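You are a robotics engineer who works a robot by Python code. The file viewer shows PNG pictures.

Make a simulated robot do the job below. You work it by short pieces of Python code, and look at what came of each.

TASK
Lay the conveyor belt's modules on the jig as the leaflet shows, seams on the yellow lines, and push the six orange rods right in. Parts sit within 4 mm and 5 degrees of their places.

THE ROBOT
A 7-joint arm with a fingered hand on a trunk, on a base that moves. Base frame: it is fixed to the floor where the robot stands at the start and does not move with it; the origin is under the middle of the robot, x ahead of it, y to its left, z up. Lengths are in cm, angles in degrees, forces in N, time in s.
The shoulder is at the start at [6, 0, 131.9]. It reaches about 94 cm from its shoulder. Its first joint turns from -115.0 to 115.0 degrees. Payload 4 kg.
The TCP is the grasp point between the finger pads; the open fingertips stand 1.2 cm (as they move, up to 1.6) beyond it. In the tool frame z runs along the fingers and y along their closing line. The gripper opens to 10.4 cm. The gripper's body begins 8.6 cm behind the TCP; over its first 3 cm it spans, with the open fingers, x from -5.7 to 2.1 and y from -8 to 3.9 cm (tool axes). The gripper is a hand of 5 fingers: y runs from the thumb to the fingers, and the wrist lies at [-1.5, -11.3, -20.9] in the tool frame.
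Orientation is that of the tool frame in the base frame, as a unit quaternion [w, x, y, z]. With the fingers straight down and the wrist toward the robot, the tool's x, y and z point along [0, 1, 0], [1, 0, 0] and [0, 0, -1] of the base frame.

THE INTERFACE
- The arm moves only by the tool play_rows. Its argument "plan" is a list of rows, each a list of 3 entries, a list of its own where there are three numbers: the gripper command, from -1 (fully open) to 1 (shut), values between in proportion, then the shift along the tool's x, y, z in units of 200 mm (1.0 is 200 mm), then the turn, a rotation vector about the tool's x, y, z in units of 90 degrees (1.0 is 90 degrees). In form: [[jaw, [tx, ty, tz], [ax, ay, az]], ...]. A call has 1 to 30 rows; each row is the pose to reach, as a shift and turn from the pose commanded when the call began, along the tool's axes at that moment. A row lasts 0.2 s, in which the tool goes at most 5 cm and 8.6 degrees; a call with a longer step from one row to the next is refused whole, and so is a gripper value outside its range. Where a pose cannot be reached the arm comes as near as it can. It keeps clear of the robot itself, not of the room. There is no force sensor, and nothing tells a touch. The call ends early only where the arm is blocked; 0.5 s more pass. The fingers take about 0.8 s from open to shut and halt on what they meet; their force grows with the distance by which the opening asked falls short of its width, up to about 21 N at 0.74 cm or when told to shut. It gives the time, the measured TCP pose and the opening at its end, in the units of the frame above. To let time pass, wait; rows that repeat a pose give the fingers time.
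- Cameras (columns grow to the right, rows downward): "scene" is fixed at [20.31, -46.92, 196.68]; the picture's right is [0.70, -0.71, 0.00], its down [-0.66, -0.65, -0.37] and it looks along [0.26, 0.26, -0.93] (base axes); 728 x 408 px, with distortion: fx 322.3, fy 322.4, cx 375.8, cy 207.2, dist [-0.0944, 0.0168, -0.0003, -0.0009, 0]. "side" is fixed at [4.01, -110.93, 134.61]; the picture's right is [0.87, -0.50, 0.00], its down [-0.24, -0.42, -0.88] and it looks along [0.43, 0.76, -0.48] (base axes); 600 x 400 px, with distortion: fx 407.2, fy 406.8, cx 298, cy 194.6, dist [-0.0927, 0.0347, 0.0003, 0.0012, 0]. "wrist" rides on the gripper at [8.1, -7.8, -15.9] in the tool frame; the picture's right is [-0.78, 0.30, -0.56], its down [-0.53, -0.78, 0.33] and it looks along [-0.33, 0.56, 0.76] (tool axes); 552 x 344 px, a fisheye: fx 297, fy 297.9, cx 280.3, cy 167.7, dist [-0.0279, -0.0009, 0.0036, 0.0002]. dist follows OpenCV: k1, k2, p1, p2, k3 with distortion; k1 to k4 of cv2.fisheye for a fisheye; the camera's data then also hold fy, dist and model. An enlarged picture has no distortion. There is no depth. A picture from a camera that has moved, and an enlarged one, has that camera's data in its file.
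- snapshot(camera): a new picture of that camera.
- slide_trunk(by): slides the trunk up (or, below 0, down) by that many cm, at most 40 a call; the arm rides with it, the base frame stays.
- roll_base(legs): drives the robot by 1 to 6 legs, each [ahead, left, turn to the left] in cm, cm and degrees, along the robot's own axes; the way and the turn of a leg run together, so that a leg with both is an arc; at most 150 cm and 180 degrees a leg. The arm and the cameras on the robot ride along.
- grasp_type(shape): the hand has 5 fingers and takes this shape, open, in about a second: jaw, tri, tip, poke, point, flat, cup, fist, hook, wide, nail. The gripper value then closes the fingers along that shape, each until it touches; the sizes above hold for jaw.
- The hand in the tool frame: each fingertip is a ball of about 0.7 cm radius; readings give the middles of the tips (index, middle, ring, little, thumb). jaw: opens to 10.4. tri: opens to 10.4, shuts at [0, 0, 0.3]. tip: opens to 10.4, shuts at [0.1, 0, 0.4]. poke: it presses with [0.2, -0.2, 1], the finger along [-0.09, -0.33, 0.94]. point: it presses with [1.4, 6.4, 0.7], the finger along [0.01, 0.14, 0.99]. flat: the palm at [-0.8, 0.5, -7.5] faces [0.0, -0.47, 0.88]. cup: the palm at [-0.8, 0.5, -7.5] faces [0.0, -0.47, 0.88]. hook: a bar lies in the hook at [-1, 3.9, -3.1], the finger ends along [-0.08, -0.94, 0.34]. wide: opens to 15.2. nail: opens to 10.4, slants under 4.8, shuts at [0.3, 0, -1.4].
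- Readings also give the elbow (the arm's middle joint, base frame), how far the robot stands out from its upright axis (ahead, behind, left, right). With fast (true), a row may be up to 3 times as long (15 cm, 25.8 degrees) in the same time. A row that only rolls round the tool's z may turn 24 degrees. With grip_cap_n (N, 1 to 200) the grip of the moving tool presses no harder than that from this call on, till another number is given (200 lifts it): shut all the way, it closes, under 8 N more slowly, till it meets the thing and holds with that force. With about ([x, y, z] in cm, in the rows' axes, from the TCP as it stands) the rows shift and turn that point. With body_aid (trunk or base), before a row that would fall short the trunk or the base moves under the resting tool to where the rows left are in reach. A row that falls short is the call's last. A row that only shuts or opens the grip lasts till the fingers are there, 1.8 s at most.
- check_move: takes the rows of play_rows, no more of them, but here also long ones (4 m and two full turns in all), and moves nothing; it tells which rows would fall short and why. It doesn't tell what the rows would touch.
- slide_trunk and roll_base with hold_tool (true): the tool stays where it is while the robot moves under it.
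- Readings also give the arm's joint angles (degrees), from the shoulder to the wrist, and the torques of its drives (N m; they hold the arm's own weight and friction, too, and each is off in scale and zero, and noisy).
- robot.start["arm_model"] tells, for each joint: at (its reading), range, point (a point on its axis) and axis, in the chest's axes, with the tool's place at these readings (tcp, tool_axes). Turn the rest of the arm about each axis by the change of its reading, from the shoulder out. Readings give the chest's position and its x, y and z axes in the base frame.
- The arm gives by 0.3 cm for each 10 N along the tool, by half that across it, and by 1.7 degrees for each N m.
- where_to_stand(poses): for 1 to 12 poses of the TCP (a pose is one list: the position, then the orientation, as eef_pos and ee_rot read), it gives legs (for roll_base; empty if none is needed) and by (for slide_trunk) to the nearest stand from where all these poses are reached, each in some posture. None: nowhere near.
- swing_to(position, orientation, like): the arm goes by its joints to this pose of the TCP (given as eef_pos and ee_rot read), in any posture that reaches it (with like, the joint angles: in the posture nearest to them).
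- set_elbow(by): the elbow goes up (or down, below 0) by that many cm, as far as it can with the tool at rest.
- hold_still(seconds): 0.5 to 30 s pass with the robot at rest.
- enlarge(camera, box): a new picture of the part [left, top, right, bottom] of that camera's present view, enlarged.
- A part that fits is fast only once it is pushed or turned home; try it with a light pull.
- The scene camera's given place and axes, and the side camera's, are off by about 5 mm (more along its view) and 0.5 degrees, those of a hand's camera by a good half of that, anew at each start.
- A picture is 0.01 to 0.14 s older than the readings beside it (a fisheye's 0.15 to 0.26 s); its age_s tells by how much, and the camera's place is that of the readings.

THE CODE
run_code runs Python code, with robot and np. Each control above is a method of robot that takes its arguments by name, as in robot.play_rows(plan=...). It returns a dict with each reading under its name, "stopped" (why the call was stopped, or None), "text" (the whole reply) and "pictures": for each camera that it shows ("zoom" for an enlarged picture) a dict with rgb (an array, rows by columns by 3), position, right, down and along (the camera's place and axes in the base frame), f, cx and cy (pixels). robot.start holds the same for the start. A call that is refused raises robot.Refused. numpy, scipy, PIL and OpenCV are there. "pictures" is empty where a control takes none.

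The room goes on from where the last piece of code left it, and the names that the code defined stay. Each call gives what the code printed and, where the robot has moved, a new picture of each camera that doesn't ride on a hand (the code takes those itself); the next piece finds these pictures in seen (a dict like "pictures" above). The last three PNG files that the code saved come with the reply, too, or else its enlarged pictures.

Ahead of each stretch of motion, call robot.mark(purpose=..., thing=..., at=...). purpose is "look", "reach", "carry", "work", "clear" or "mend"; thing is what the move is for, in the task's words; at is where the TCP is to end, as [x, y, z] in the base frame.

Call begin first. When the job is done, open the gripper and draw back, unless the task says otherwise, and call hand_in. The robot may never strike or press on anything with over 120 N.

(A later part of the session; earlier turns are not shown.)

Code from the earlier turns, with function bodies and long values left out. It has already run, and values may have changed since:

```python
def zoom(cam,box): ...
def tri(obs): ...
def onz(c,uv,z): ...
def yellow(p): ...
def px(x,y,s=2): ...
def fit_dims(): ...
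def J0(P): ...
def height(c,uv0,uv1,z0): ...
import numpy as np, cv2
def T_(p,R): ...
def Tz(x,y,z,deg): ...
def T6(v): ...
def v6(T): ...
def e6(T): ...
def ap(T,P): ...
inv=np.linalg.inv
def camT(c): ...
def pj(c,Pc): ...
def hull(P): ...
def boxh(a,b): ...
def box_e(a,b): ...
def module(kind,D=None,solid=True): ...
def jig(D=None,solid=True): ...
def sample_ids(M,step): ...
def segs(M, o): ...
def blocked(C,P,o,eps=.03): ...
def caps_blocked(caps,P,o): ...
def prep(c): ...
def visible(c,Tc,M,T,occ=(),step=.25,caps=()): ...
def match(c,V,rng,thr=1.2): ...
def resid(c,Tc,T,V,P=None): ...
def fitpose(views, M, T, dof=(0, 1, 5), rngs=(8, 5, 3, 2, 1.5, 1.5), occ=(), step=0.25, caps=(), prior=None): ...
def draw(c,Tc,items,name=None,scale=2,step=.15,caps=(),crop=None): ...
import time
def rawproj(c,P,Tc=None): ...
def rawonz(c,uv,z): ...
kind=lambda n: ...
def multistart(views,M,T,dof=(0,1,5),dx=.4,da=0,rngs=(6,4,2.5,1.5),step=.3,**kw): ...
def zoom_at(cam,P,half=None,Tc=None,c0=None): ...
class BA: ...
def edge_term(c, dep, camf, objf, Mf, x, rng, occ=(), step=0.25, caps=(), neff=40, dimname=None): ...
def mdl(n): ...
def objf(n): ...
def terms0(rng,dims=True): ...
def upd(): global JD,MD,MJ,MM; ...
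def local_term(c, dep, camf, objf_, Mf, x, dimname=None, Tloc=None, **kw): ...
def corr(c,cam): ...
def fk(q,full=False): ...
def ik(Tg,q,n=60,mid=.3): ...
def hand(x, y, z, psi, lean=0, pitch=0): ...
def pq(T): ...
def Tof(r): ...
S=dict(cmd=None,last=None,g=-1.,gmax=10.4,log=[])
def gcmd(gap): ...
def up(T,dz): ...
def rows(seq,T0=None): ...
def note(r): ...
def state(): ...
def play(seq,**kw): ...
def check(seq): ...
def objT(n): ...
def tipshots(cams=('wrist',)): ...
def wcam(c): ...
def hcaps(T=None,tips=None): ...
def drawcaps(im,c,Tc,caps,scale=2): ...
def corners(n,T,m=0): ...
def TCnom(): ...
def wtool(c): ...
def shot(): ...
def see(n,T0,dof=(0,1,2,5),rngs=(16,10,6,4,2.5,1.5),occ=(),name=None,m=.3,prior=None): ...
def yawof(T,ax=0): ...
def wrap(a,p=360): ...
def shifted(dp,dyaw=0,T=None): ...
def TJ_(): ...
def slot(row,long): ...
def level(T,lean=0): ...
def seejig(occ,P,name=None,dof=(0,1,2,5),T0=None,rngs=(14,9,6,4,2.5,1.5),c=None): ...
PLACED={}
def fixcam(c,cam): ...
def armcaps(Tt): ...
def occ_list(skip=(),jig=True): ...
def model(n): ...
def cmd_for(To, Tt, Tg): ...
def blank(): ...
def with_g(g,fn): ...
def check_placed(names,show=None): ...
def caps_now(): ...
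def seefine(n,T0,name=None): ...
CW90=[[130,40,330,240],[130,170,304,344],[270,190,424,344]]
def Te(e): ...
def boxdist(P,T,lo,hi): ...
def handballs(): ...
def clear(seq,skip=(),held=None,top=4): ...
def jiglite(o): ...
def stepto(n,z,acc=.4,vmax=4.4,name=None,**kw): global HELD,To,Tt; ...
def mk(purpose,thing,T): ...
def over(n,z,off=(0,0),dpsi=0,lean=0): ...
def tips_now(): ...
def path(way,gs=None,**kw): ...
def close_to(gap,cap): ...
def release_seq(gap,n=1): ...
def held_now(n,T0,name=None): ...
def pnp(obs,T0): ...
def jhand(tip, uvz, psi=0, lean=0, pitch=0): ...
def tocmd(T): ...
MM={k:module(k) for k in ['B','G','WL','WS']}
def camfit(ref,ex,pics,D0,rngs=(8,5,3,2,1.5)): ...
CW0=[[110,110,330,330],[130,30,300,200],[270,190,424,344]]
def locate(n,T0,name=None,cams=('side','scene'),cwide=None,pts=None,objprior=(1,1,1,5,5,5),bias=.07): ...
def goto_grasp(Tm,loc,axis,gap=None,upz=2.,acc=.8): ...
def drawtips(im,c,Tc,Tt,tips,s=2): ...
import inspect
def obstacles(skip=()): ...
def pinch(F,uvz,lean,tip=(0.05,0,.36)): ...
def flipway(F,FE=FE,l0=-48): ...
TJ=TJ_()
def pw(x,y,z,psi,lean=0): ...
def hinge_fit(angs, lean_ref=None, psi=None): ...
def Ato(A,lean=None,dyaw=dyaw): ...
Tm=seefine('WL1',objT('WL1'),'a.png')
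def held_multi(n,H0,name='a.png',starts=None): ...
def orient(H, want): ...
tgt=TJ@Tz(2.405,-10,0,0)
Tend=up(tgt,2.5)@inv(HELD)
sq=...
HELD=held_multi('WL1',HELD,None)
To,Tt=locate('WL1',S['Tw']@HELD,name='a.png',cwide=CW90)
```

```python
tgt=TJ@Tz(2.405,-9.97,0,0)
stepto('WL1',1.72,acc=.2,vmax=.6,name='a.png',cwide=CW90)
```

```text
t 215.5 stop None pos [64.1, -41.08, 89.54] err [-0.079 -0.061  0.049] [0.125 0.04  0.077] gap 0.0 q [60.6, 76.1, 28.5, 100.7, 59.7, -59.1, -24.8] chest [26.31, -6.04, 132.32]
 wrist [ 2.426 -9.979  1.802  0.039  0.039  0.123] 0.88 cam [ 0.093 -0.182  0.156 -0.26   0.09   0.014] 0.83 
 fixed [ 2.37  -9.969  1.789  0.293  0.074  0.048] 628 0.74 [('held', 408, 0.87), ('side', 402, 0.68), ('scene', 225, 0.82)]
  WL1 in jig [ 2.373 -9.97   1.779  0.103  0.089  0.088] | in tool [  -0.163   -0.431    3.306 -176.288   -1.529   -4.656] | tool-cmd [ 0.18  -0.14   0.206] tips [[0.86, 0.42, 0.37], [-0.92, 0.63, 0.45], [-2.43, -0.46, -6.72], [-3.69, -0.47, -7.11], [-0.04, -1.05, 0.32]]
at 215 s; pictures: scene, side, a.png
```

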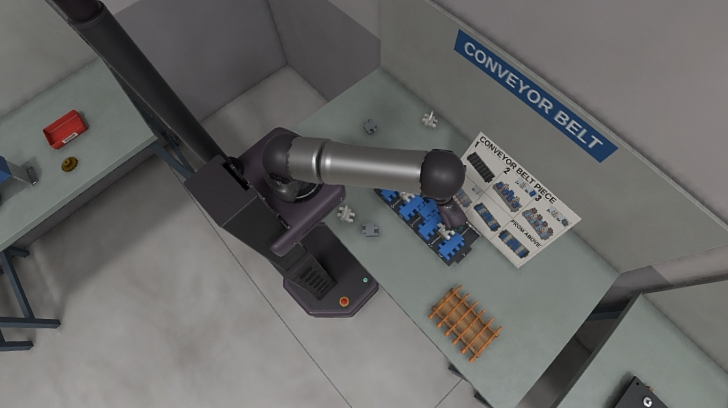

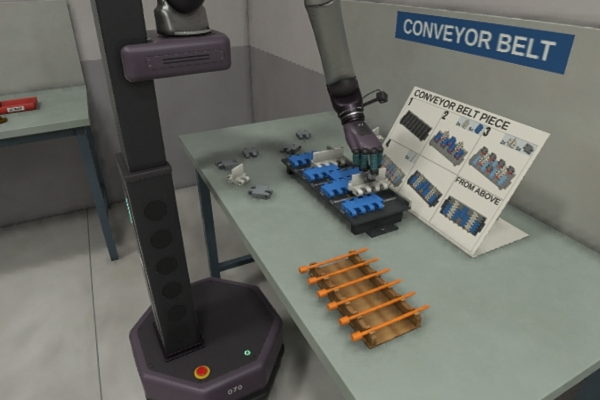

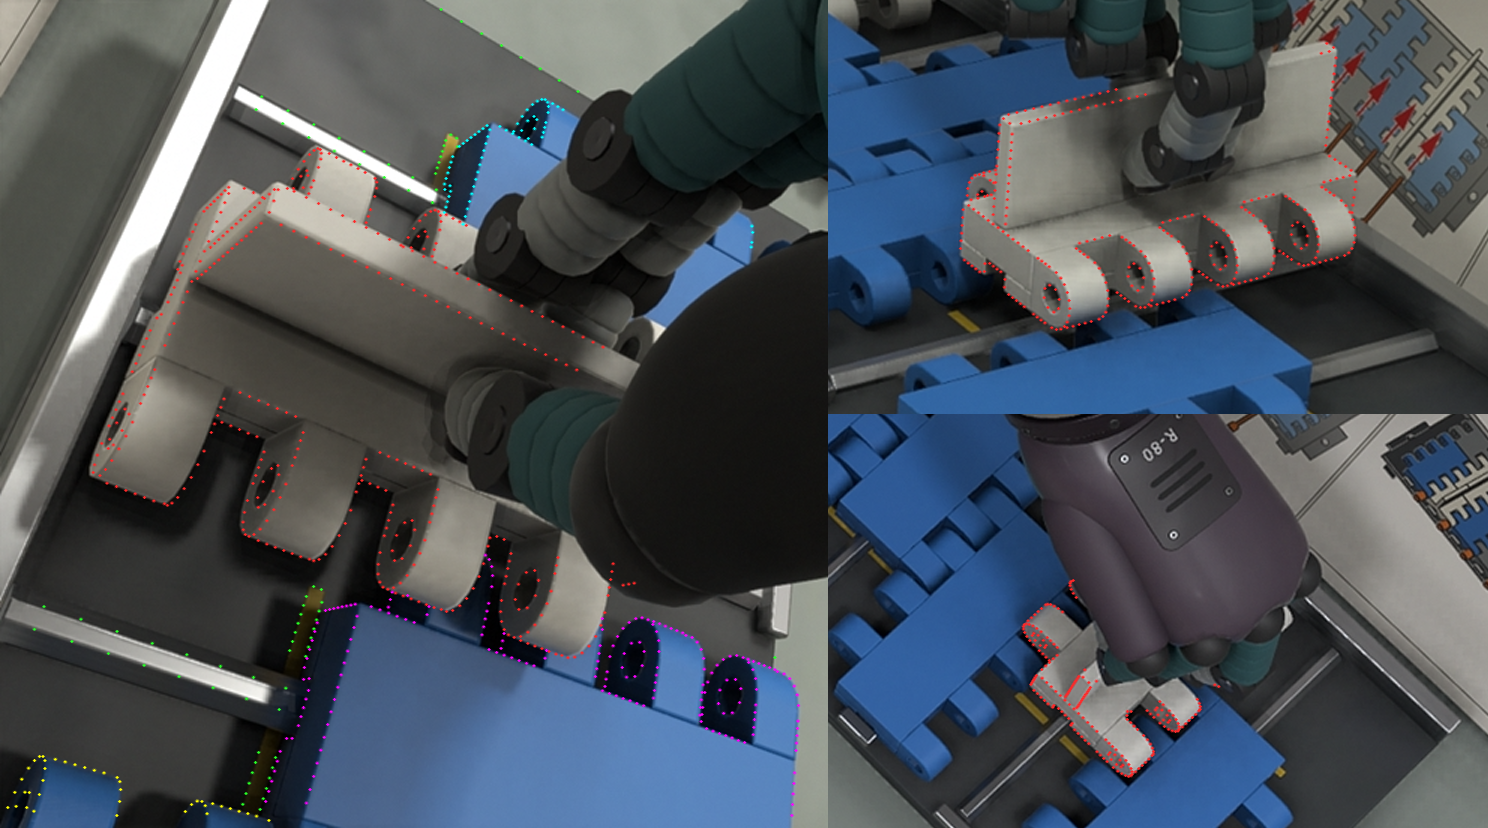

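```python
HELD=inv(Tt)@To
play(path([cmd_for(To,Tt,TJ@Tz(2.39,-10,.9,0)),cmd_for(To,Tt,TJ@Tz(2.45,-10,.03,0))],acc=.2,vmax=.5,blend=.2))
time.sleep(.3);shot();To,Tt=locate('WL1',S['Tw']@HELD,name='a.png',cwide=CW90);print(S['last']['joint torques'])
```

```text
t 217.1 stop None pos [64.05, -41.03, 87.89] err [-0.205  0.013  0.147] [0.356 0.229 0.164] gap 0.0 q [59.9, 78.5, 27.6, 98.7, 58.6, -58.8, -24.0] chest [26.31, -6.04, 132.32]
 wrist [ 2.449 -9.971  0.161  1.03  -0.709  1.08 ] 0.84 cam [ 0.025 -0.062  0.264 -0.122  0.093 -0.023] 0.83 
 fixed [ 2.466 -9.994  0.093  0.858 -0.754  0.824] 445 0.73 [('held', 380, 0.83), ('side', 284, 0.76), ('scene', 164, 0.77)]
  WL1 in jig [ 2.456 -9.992  0.101  1.065 -0.728  1.062] | in tool [  -0.059   -0.432    3.363 -175.439   -0.731   -5.633] | tool-cmd [ 0.076 -0.134  0.329] tips [[0.86, 0.42, 0.37], [-0.72, 0.61, 0.41], [-2.43, -0.46, -6.72], [-3.69, -0.47, -7.11], [-0.04, -1.05, 0.32]]
[-0.62, -19.84, 2.81, -2.06, -0.26, -0.87, -0.22]
at 217 s; pictures: scene, side, a.png
```

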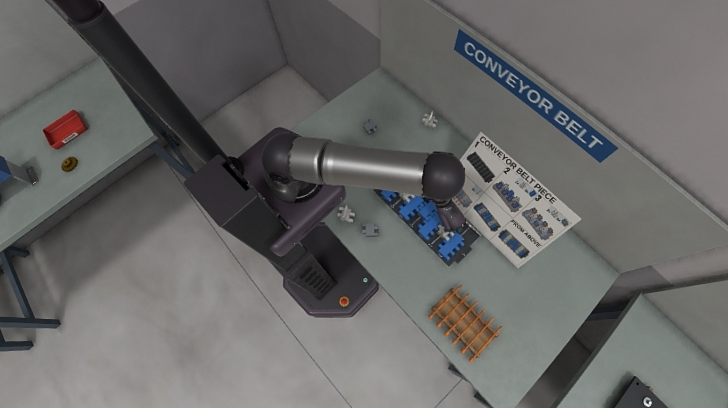

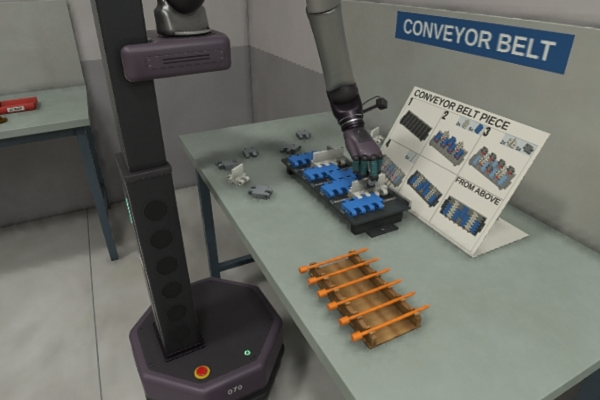

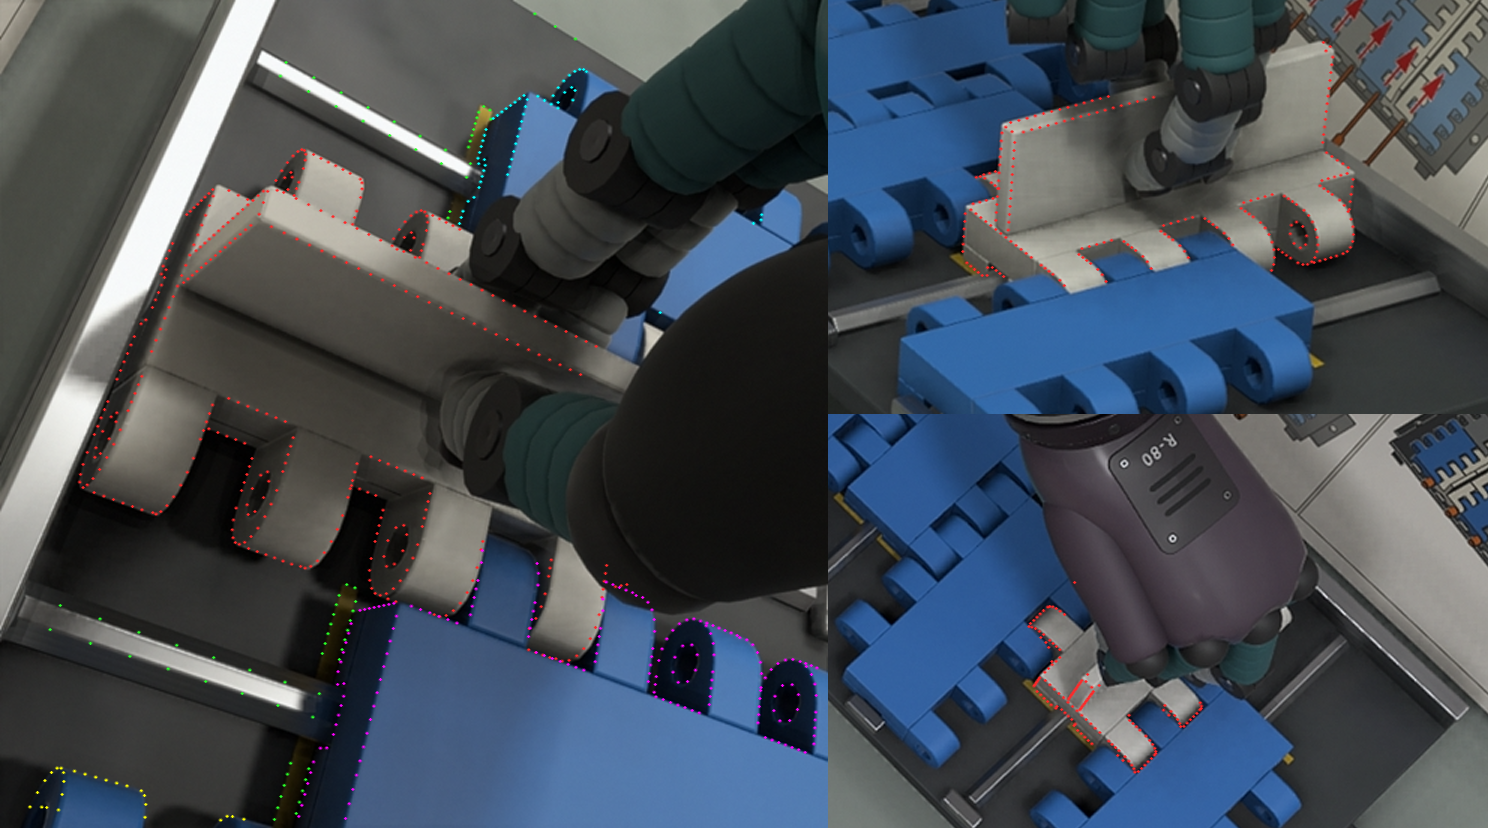

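```python
mk('clear','long white module',up(S['cmd'],5))
play([(gcmd(3.),S['cmd'].copy())])
PLACED['WL1']=Tz(2.455,-10,0,.5)
Th=over('G2',5.,dpsi=180);Tg=over('G2',1.3,dpsi=180);print(yawof(Th,1))
mk('reach','short grey module',Tg)
sq=path([up(S['cmd'],4.2),hand(65,-22,93.3,-76),hand(66,-4,91,-60),up(Th,1.5),Th],gs=[S['g'],gcmd(5.),gcmd(6.6),gcmd(6.6),gcmd(6.6)],blend=3)
time.sleep(.2);shot();clear(sq,top=5);r=check(sq)
play(sq);time.sleep(.3);shot();Tm=seefine('G2',objT('G2'),'a.png');print(S['last']['fingertips'])
o=check_placed(['B1','WL2','B4','B3','B5','WL1','B2'])
```

```text
t 218.7 stop None pos [64.16, -41.02, 87.7] err [-0.095  0.023 -0.043] [0.233 0.123 0.165] gap 3.04 q [59.8, 78.7, 27.5, 98.5, 58.6, -58.8, -24.0] chest [26.31, -6.04, 132.32]
-56.79858148349758
clearance [('WL1', (1.1, 0)), ('B5', (1.1, 0)), ('WL1fin', (1.2, 0)), ('B2', (1.4, 0)), ('G2', (2.3, 14))] of 15
15 rows: every row is in reach
fingertips at the last pose, as now bent (base frame): [[67.9, 1.6, 84.7], [66.5, 0.6, 84.7], [63.5, 2.1, 90.8], [62.5, 1.6, 91.5], [64.7, 4.8, 84.8]]
t 223.0 stop None pos [65.94, 3.02, 85.22] err [-0.108  0.078  0.1  ] [0.297 0.208 0.043] gap 6.41 q [12.3, 94.2, 43.1, 108.6, 56.8, -83.9, -11.6] chest [26.22, -5.84, 132.28]
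G2 [ 66.212   3.011  79.972  -0.124  -0.12  123.179] {'n': 209, 'inl': 0.73, 'rms': 0.38, 'sc': 111.77313033682792}
[[0.8, 4.03, 0.47], [-0.72, 3.94, 0.37], [-2.5, -0.71, -5.52], [-3.56, -0.83, -6.2], [0.0, -4.22, 0.3]]
B1 [-2.533 15.042  0.009 -0.011 -0.037 -0.023] {'n': 794, 'inl': 0.87, 'rms': 0.28, 'sc': 590.6718478217623}
WL2 [ 2.464 10.042 -0.014  0.18  -0.192  0.128] {'n': 869, 'inl': 0.9, 'rms': 0.34, 'sc': 651.4371335917176}
B4 [-2.623  5.037 -0.005  0.123 -0.027  0.096] {'n': 803, 'inl': 0.84, 'rms': 0.34, 'sc': 550.914739779155}
B3 [ 2.445  0.001 -0.004  0.157 -0.037  0.389] {'n': 710, 'inl': 0.86, 'rms': 0.29, 'sc': 520.4209057156877}
B5 [-2.644 -5.015  0.012  0.075 -0.08   0.467] {'n': 771, 'inl': 0.82, 'rms': 0.32, 'sc': 528.6005395354662}
WL1 [  2.461 -10.016   0.004   0.205  -0.089   0.451] {'n': 907, 'inl': 0.85, 'rms': 0.32, 'sc': 657.6362781993159}
B2 [ -2.569 -15.02    0.004   0.071  -0.028  -0.009] {'n': 893, 'inl': 0.83, 'rms': 0.31, 'sc': 627.1231819788148}
at 223 s; pictures: scene, side, a.png
```

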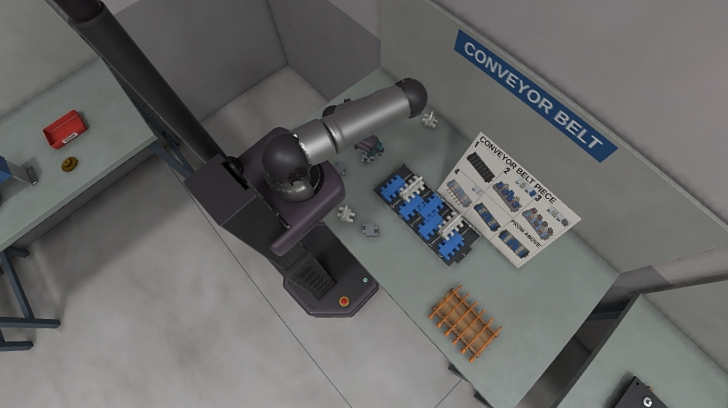

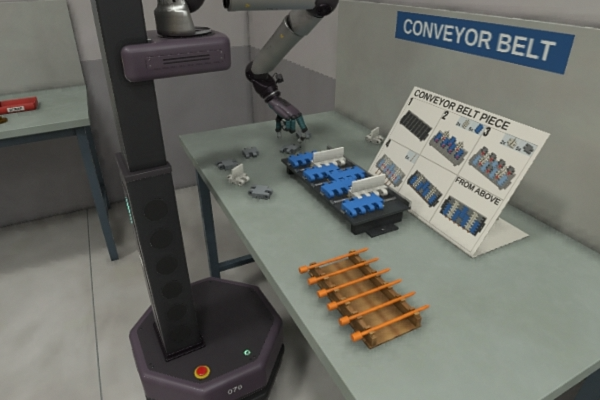

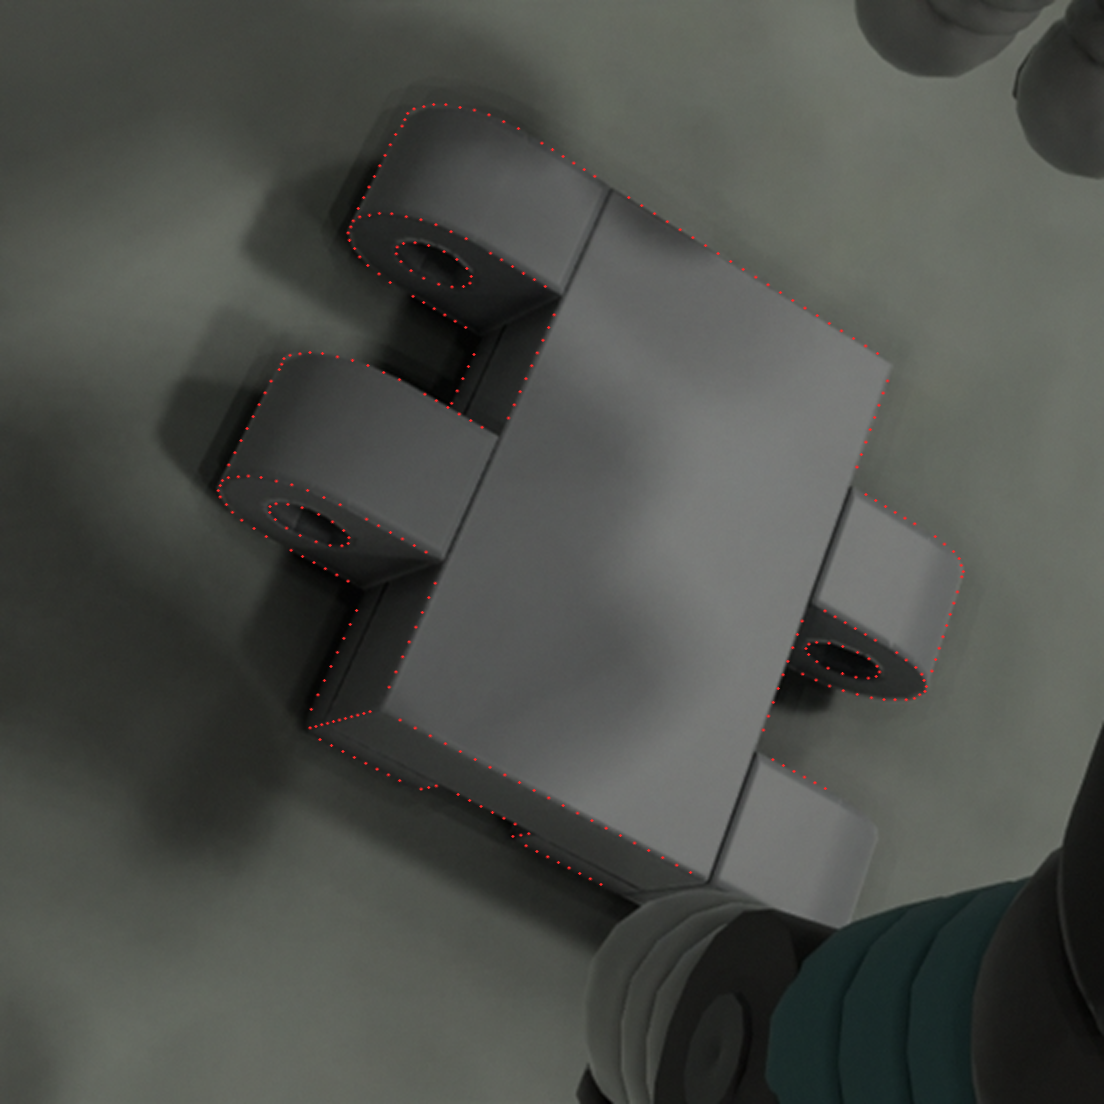

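```python
for n,T in o.items(): PLACED[n]=Tz(T[0,3],T[1,3],0,yawof(T))
goto_grasp(Tm,[0,0,1.42],1)
close_to(0,8)
H0=held_multi('G2',inv(S['T'])@Tm,None) if False else held_now('G2',Tm)
mk('carry','short grey module',TJ@Tz(5,15,2.7,0))
play(path([up(S['cmd'],2.)],acc=.25,vmax=1.))
time.sleep(.3);shot();HELD=held_multi('G2',H0);print(S['last']['fingertips'])
```

```text
step [ 0.092 -0.103 -3.76 ] 0.10652044046071296
t 224.5 stop None pos [66.04, 2.93, 81.54] err [-0.1    0.091  0.18 ] [ 0.187  0.176 -0.063] gap 6.41 q [10.7, 98.5, 40.1, 103.4, 54.2, -81.3, -11.0] chest [26.23, -5.84, 132.28]
t 226.3 stop None pos [66.03, 2.94, 81.53] err [-0.11   0.101  0.17 ] [ 0.297  0.208 -0.063] gap 4.53 q [10.7, 98.5, 40.1, 103.4, 54.2, -81.3, -11.0] chest [26.23, -5.84, 132.28]
[[0.8, 2.93, 0.48], [-0.96, 2.96, 0.36], [-2.59, -0.71, -6.25], [-3.53, -0.8, -6.67], [-0.07, -3.11, 0.33]]
{'n': 148, 'inl': 0.84, 'rms': 0.27, 'sc': 99.63167876390806} in tool [  0.065  -0.012   1.337 179.865  -0.231 -89.2  ]
t 228.0 stop None pos [66.05, 2.8, 83.4] err [-0.09  -0.039  0.04 ] [ 0.187  0.176 -0.063] gap 4.41 q [11.9, 96.4, 41.7, 106.1, 55.2, -82.8, -11.6] chest [26.26, -5.98, 132.15]
{'n': 146, 'inl': 0.75, 'rms': 0.29, 'sc': 82.9659192954177} in tool [   0.048   -0.028    1.376 -179.128   -0.163  -89.78 ]
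[[0.89, 2.98, 0.31], [-0.96, 2.96, 0.36], [-2.5, -0.54, -6.43], [-3.68, -0.62, -6.98], [-0.07, -3.11, 0.33]]
at 228 s; pictures: scene, side, a.png
```

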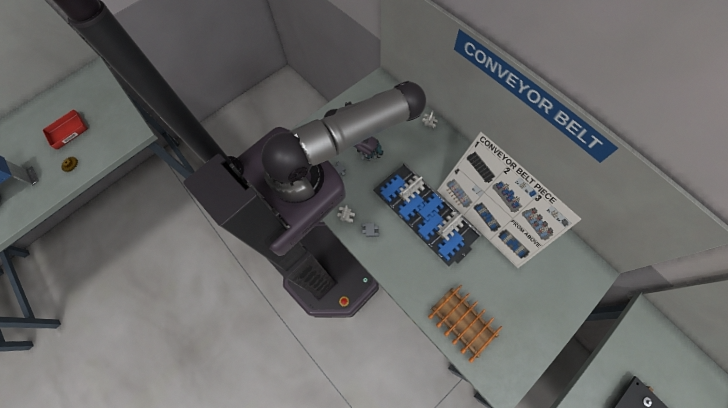

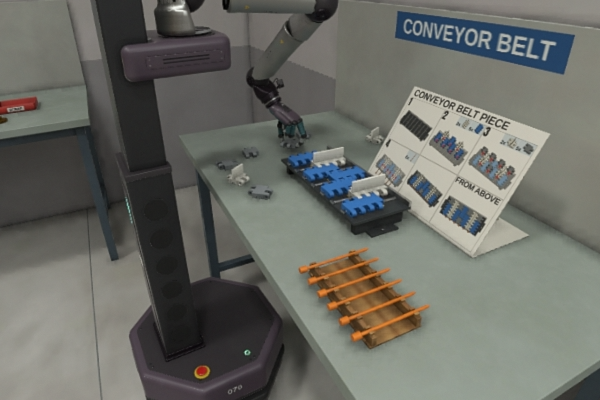

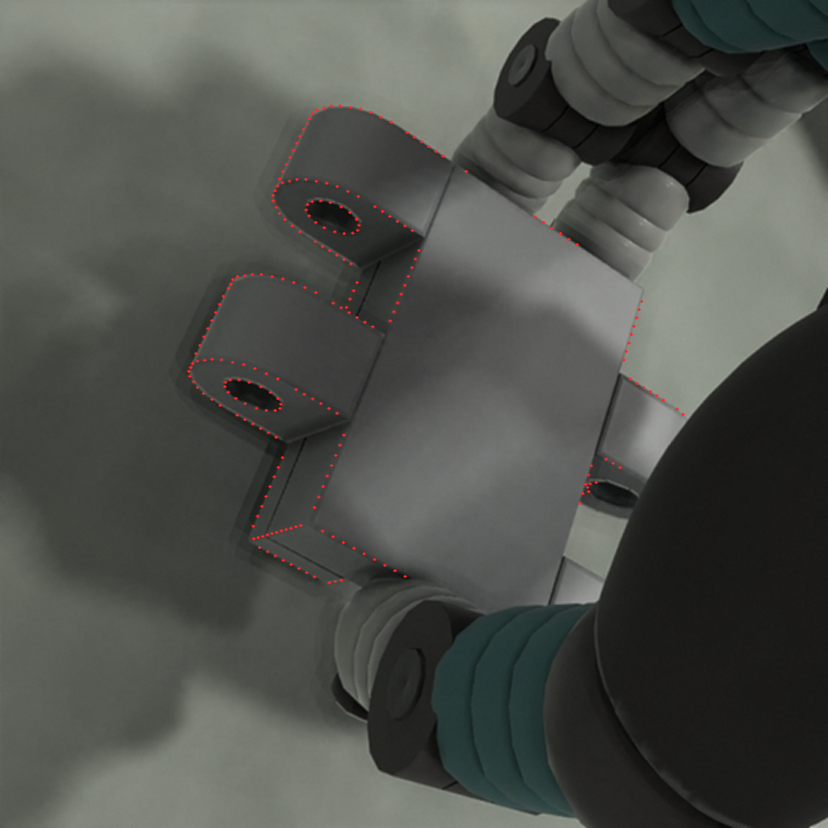

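```python
HELD=orient(HELD,-3)
tgt=TJ@Tz(4.97,15.03,0,0);Tend=up(tgt,2.2)@inv(HELD);print(e6(Tend),yawof(Tend,1))
sq=path([hand(66.4,0,87.3,-48),hand(67.8,-11,89.3,-14),up(Tend,.9),Tend],vmax=1.9,wmax=4.5,acc=.3,blend=2.5);clear(sq,skip=['G2'],held=('G2',HELD),top=6);r=check(sq)
play(sq);time.sleep(.3);shot();HELD=held_multi('G2',HELD,None);To,Tt=locate('G2',S['Tw']@HELD,name='a.png')
```

```text
[  68.417  -16.189   88.162 -179.84    -0.872   86.853] -3.1440707623835666
clearance [('B1', (0.6, 19)), ('WL2', (0.6, 19)), ('fence', (0.9, 19)), ('WL2fin', (1.7, 19)), ('table', (1.9, 0)), ('deck', (2.2, 19))] of 20
20 rows: every row is in reach
fingertips at the last pose, as now bent (base frame): [[71.3, -15.5, 87.8], [71.2, -17.3, 87.8], [67.7, -18.8, 94.6], [67.6, -20.0, 95.1], [65.2, -16.0, 87.9]]
t 232.8 stop None pos [68.34, -16.23, 88.16] err [-0.077 -0.041 -0.002] [ 0.017  0.107 -0.095] gap 4.42 q [43.7, 73.8, 16.4, 118.3, -11.6, -40.9, -28.7] chest [26.18, -5.95, 132.39]
{'n': 142, 'inl': 0.87, 'rms': 0.3, 'sc': 102.74967791103488} in tool [   0.063    0.001    1.353 -179.894   -0.552   89.303]
 wrist [ 5.001 14.913  2.306  1.072  0.947  0.916] 0.85 cam [-0.013  0.117  0.207  0.037  0.21   0.028] 0.61 
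 fixed [ 4.958 14.869  2.337  1.151  0.585  0.663] 170 0.91 [('held', 158, 0.82), ('side', 103, 0.87), ('scene', 66, 0.89)]
  G2 in jig [ 4.948 14.884  2.33   1.217  0.91   0.9  ] | in tool [   0.005   -0.026    1.388 -179.787   -0.526   89.331] | tool-cmd [-0.025 -0.106  0.142] tips [[0.89, 2.98, 0.31], [-0.8, 2.88, 0.39], [-2.51, -0.43, -6.52], [-3.68, -0.62, -6.98], [-0.05, -2.97, 0.23]]
at 233 s; pictures: scene, side, a.png
```

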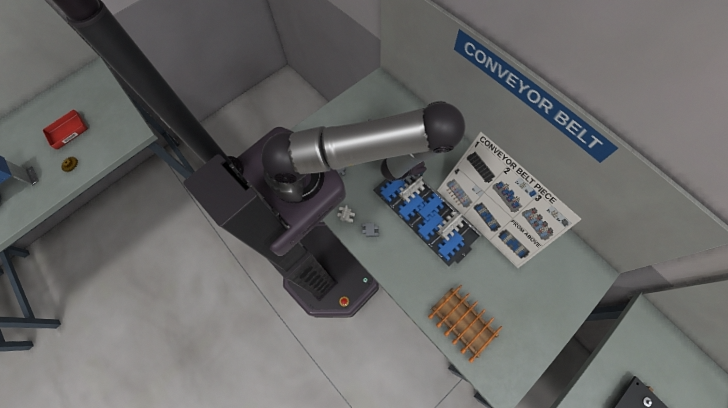

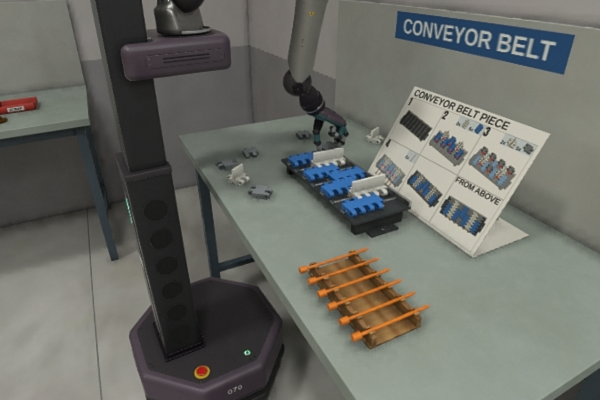

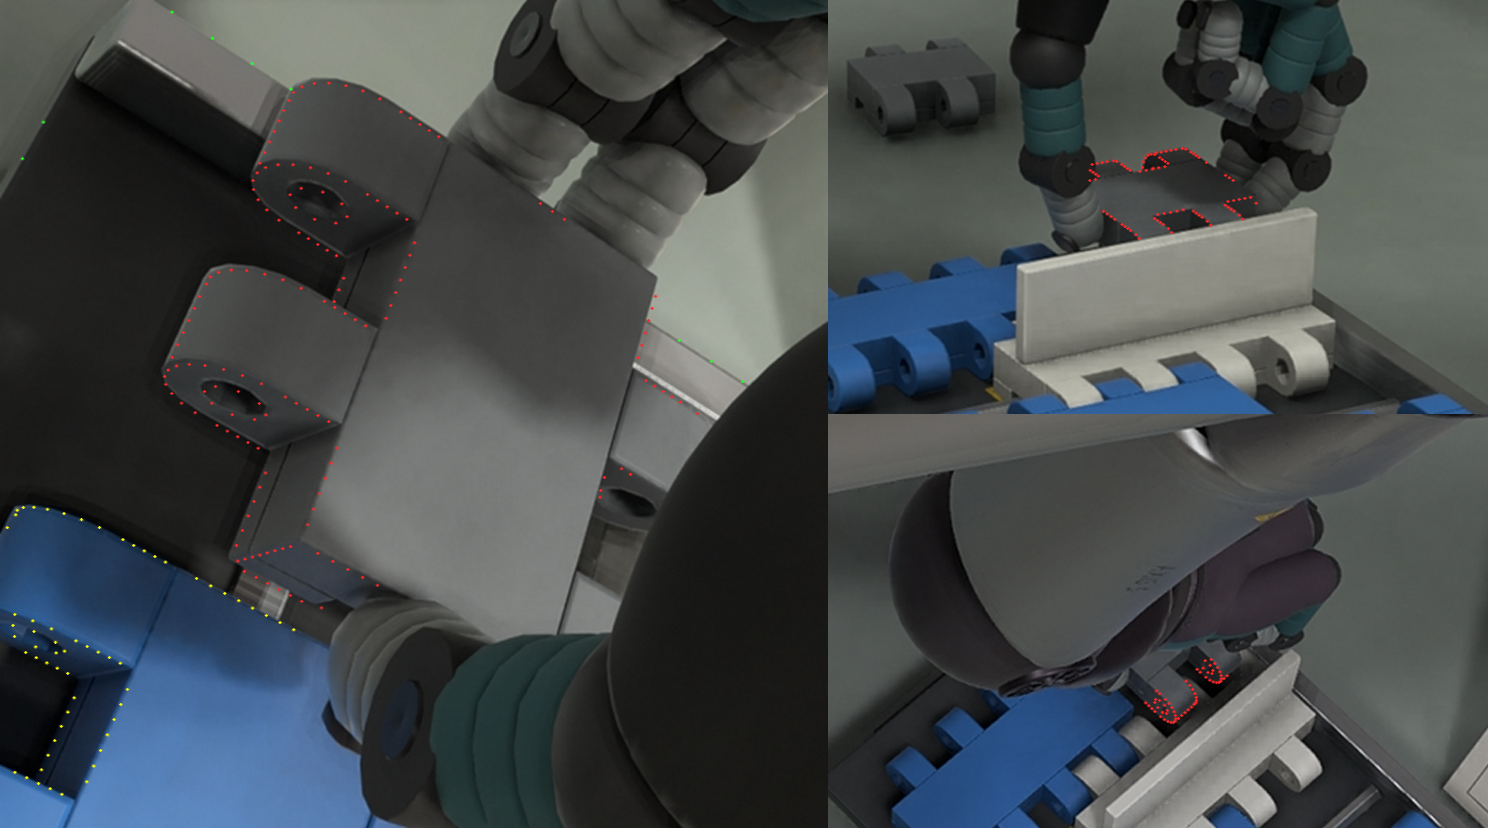

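```python
tgt=TJ@Tz(4.965,15.05,0,0)
stepto('G2',1.68,acc=.2,vmax=.6,name='a.png')
```

```text
t 234.1 stop None pos [68.3, -16.04, 87.5] err [-0.125 -0.045 -0.013] [ 0.049  0.428 -0.102] gap 4.41 q [41.8, 75.2, 15.8, 118.4, -9.3, -44.4, -29.5] chest [26.18, -5.94, 132.39]
 wrist [ 5.013 15.074  1.574  0.254 -0.055 -1.264] 0.88 cam [ 0.068 -0.084  0.095 -0.014  0.613  0.05 ] 0.54 
 fixed [ 4.918 15.169  1.698  0.428 -0.704 -1.473] 181 0.86 [('held', 168, 0.87), ('side', 94, 0.79), ('scene', 86, 0.87)]
  G2 in jig [ 4.901 15.166  1.7    0.465 -0.095 -1.219] | in tool [   0.169   -0.102    1.32  -179.145    0.128   90.502] | tool-cmd [-0.007 -0.15   0.095] tips [[0.84, 2.86, 0.45], [-0.95, 2.88, 0.43], [-2.51, -0.43, -6.52], [-3.68, -0.62, -6.98], [-0.02, -3.05, 0.25]]
at 234 s; pictures: scene, side, a.png
```

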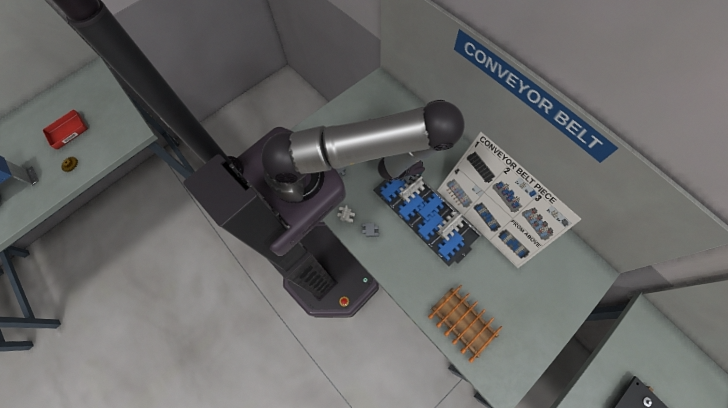

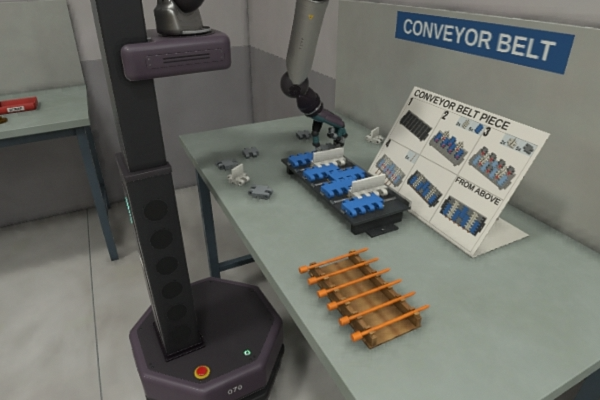

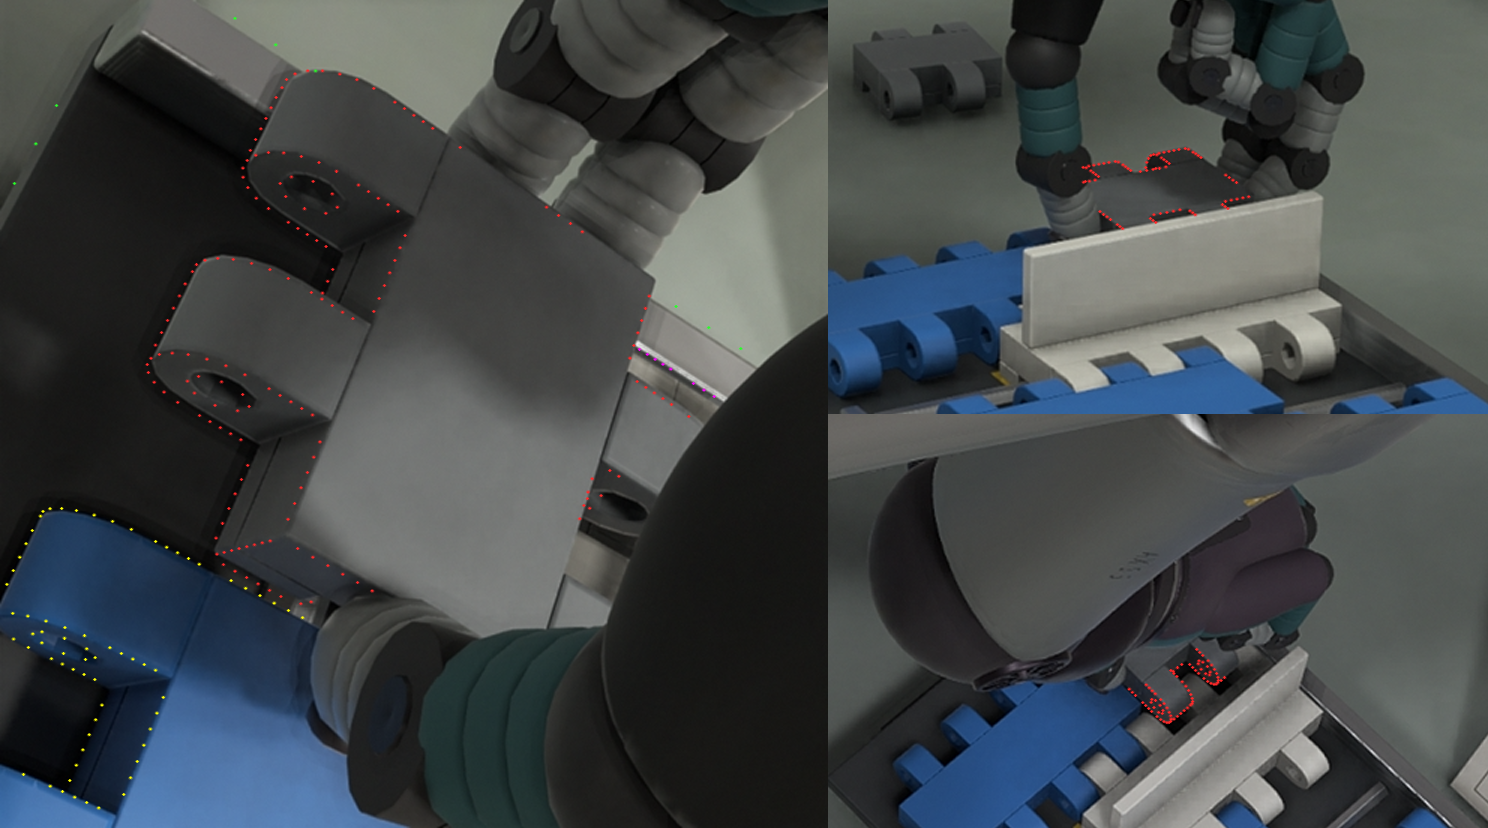

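```python
pics=[zoom('wrist',b) for b in CW0]
D0=Tt@inv(S['Tw'])
ref=['B1','WL2','B4','B3']
best=None
for d in([0,0,0],[-.1,.1,.1],[.1,0,0],[0,.15,0],[0,0,.2],[-.15,0,0]):
    o_=camfit(ref,[(MM['G'],inv(D0)@To)],pics,T_(d,np.eye(3)),rngs=(12,8,5,3,2,1.5));print(o_[1],o_[2])
    if best is None or o_[2]>best[2]:best=o_
D=best[0];cp=[(ap(D,p),ap(D,q),r) for p,q,r in caps_now()];ML=jiglite(ap(inv(TJ),wcam(pics[0])[:3,3]))
its=[(MM['G'],D@inv(D0)@To),(ML,TJ)]+[(model(k),TJ@PLACED[k]) for k in ref]
draw(pics[0],D@wcam(pics[0]),its,'a.png',2,caps=cp);draw(pics[1],D@wcam(pics[1]),its,'b.png',1.5,caps=cp);draw(pics[2],D@wcam(pics[2]),its,'c.png',1.5,caps=cp)
```

```text
[ 0.056 -0.072  0.159 -0.035  0.127  0.089] 0.63
[0.059 0.048 0.271 0.143 0.456 0.1  ] 0.55
[ 0.053 -0.069  0.179  0.004  0.028  0.09 ] 0.65
[0.083 0.121 0.069 0.194 0.552 0.101] 0.43
[ 0.054 -0.07   0.172 -0.014  0.054  0.087] 0.64
[ 0.067 -0.077  0.095 -0.142  0.526  0.09 ] 0.64
at 234 s; pictures: a.png, b.png, c.png
```

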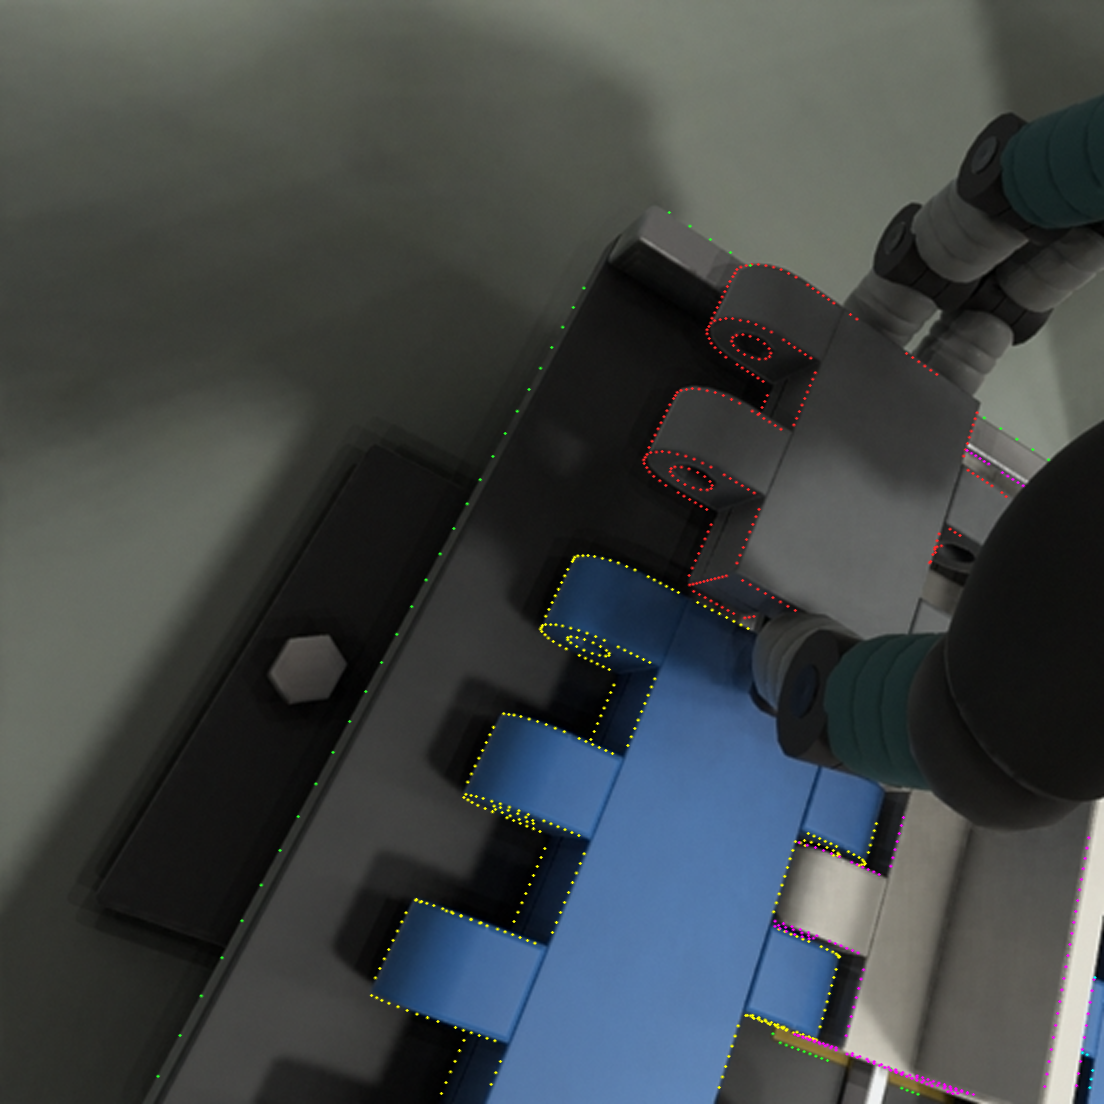

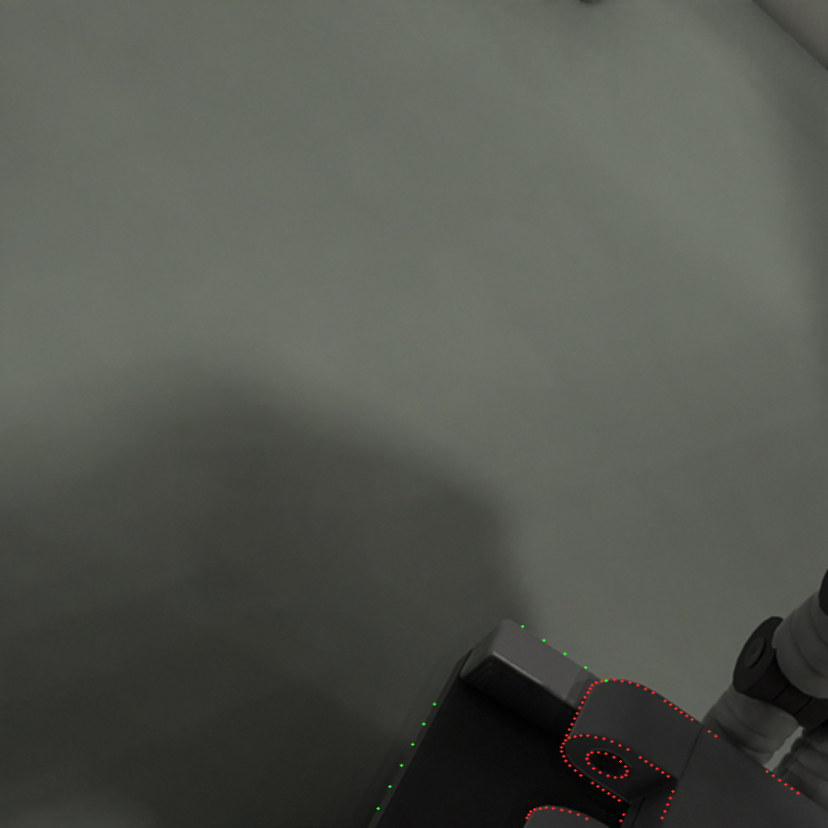

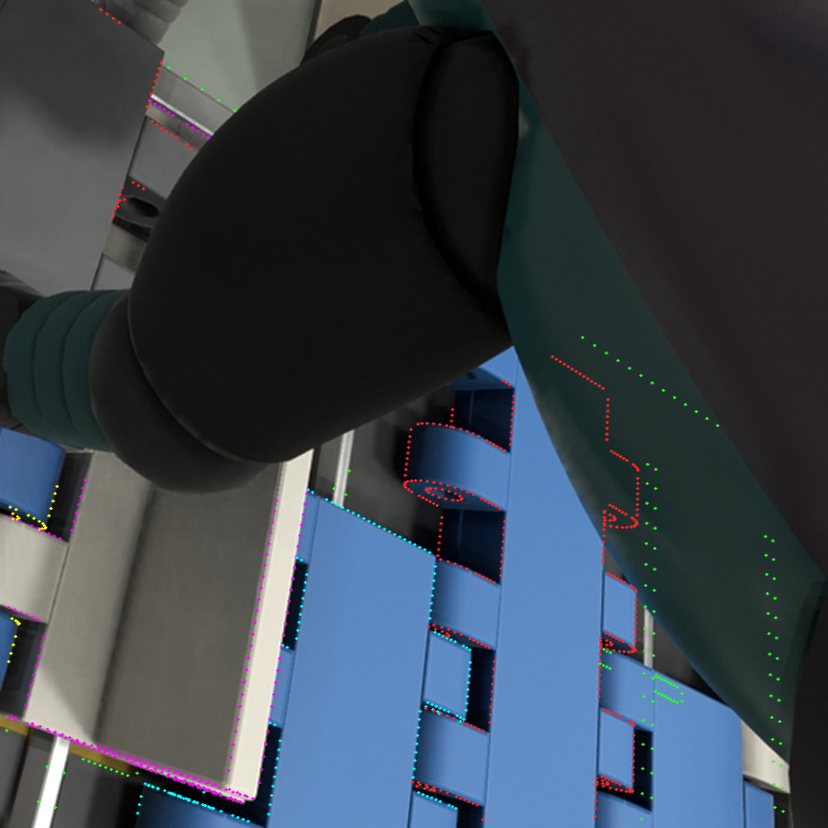

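```python
src=inspect.getsource(camfit).replace("[.25,.25,.25,.2,.2,.2]","[.25,.25,.25,.1,.1,.1]");exec(src)
_locsrc=inspect.getsource(locate)
_locsrc=_locsrc.replace("if o[2]>.72:break","if o[2]>.78:break").replace("for d in(d0,np.zeros(3),","for d in(d0,np.array([.05,-.05,.17]),np.zeros(3),")
exec(_locsrc)
CW0=[[110,110,330,330],[170,200,320,344],[270,210,385,344]]
To,Tt=locate('G2',S['Tw']@HELD,name='a.png')
```

```text
wrist [ 4.999 15.095  1.683  0.468 -0.685 -1.294] 0.87 cam [ 0.04  -0.067  0.204  0.168 -0.034  0.034] 0.6 
 fixed [ 4.917 15.167  1.7    0.408 -0.711 -1.484] 181 0.84 [('held', 170, 0.88), ('side', 96, 0.81), ('scene', 86, 0.87)]
  G2 in jig [ 4.914 15.16   1.705  0.443 -0.658 -1.341] | in tool [   0.142   -0.074    1.423 -179.402    0.06    90.606] | tool-cmd [-0.035 -0.132  0.204] tips [[0.84, 2.86, 0.45], [-0.95, 2.88, 0.43], [-2.51, -0.43, -6.52], [-3.68, -0.62, -6.98], [-0.02, -3.05, 0.25]]
at 234 s; pictures: a.png
```

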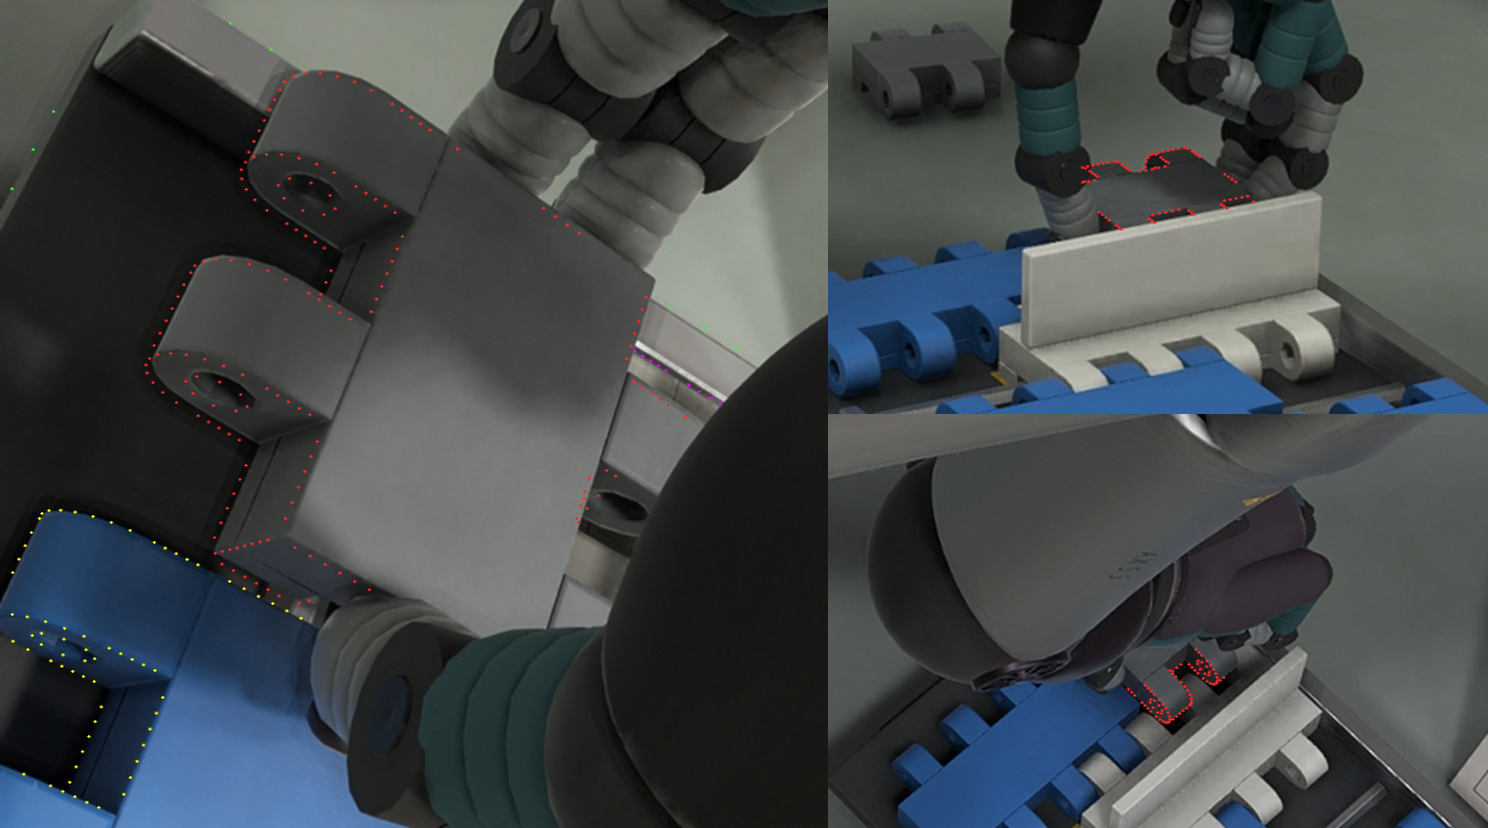

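```python
HELD=inv(Tt)@To
To_=To.copy();To_[:3,3]=ap(TJ,[4.965,15.13,1.69])
tgt=TJ@Te([4.97,15.05,0,0,0,-.3])
play(path([cmd_for(To_,Tt,up(tgt,1.6)),cmd_for(To_,Tt,up(tgt,1.2))],acc=.12,vmax=.3,wmax=1.2,blend=.1))
time.sleep(.3);shot();To,Tt=locate('G2',S['Tw']@HELD,name='a.png');print(S['last']['joint torques'])
```

```text
t 235.4 stop None pos [68.46, -16.13, 87.26] err [ 0.014 -0.063  0.236] [ 0.043 -0.003 -0.086] gap 4.47 q [41.3, 75.4, 15.4, 117.4, -9.6, -43.2, -29.8] chest [26.14, -5.93, 132.41]
 wrist [ 5.08  15.082  1.314  0.98   0.09   0.337] 0.89 cam [-0.094 -0.058  0.032  0.227  0.017  0.003] 0.62 
 fixed [ 5.034 15.069  1.363  0.681  0.013 -0.025] 158 0.87 [('held', 164, 0.87), ('side', 63, 0.83), ('scene', 93, 0.88)]
  G2 in jig [ 5.037 15.078  1.354  0.892  0.113  0.247] | in tool [   0.091   -0.011    1.375 -178.566   -0.154   90.149] | tool-cmd [ 0.018 -0.086  0.294] tips [[0.86, 2.87, 0.38], [-0.9, 2.97, 0.36], [-2.51, -0.43, -6.52], [-3.68, -0.62, -6.98], [0.06, -3.06, 0.31]]
[-0.79, -16.17, 1.17, 0.11, 0.24, -0.27, -0.27]
at 235 s; pictures: scene, side, a.png
```

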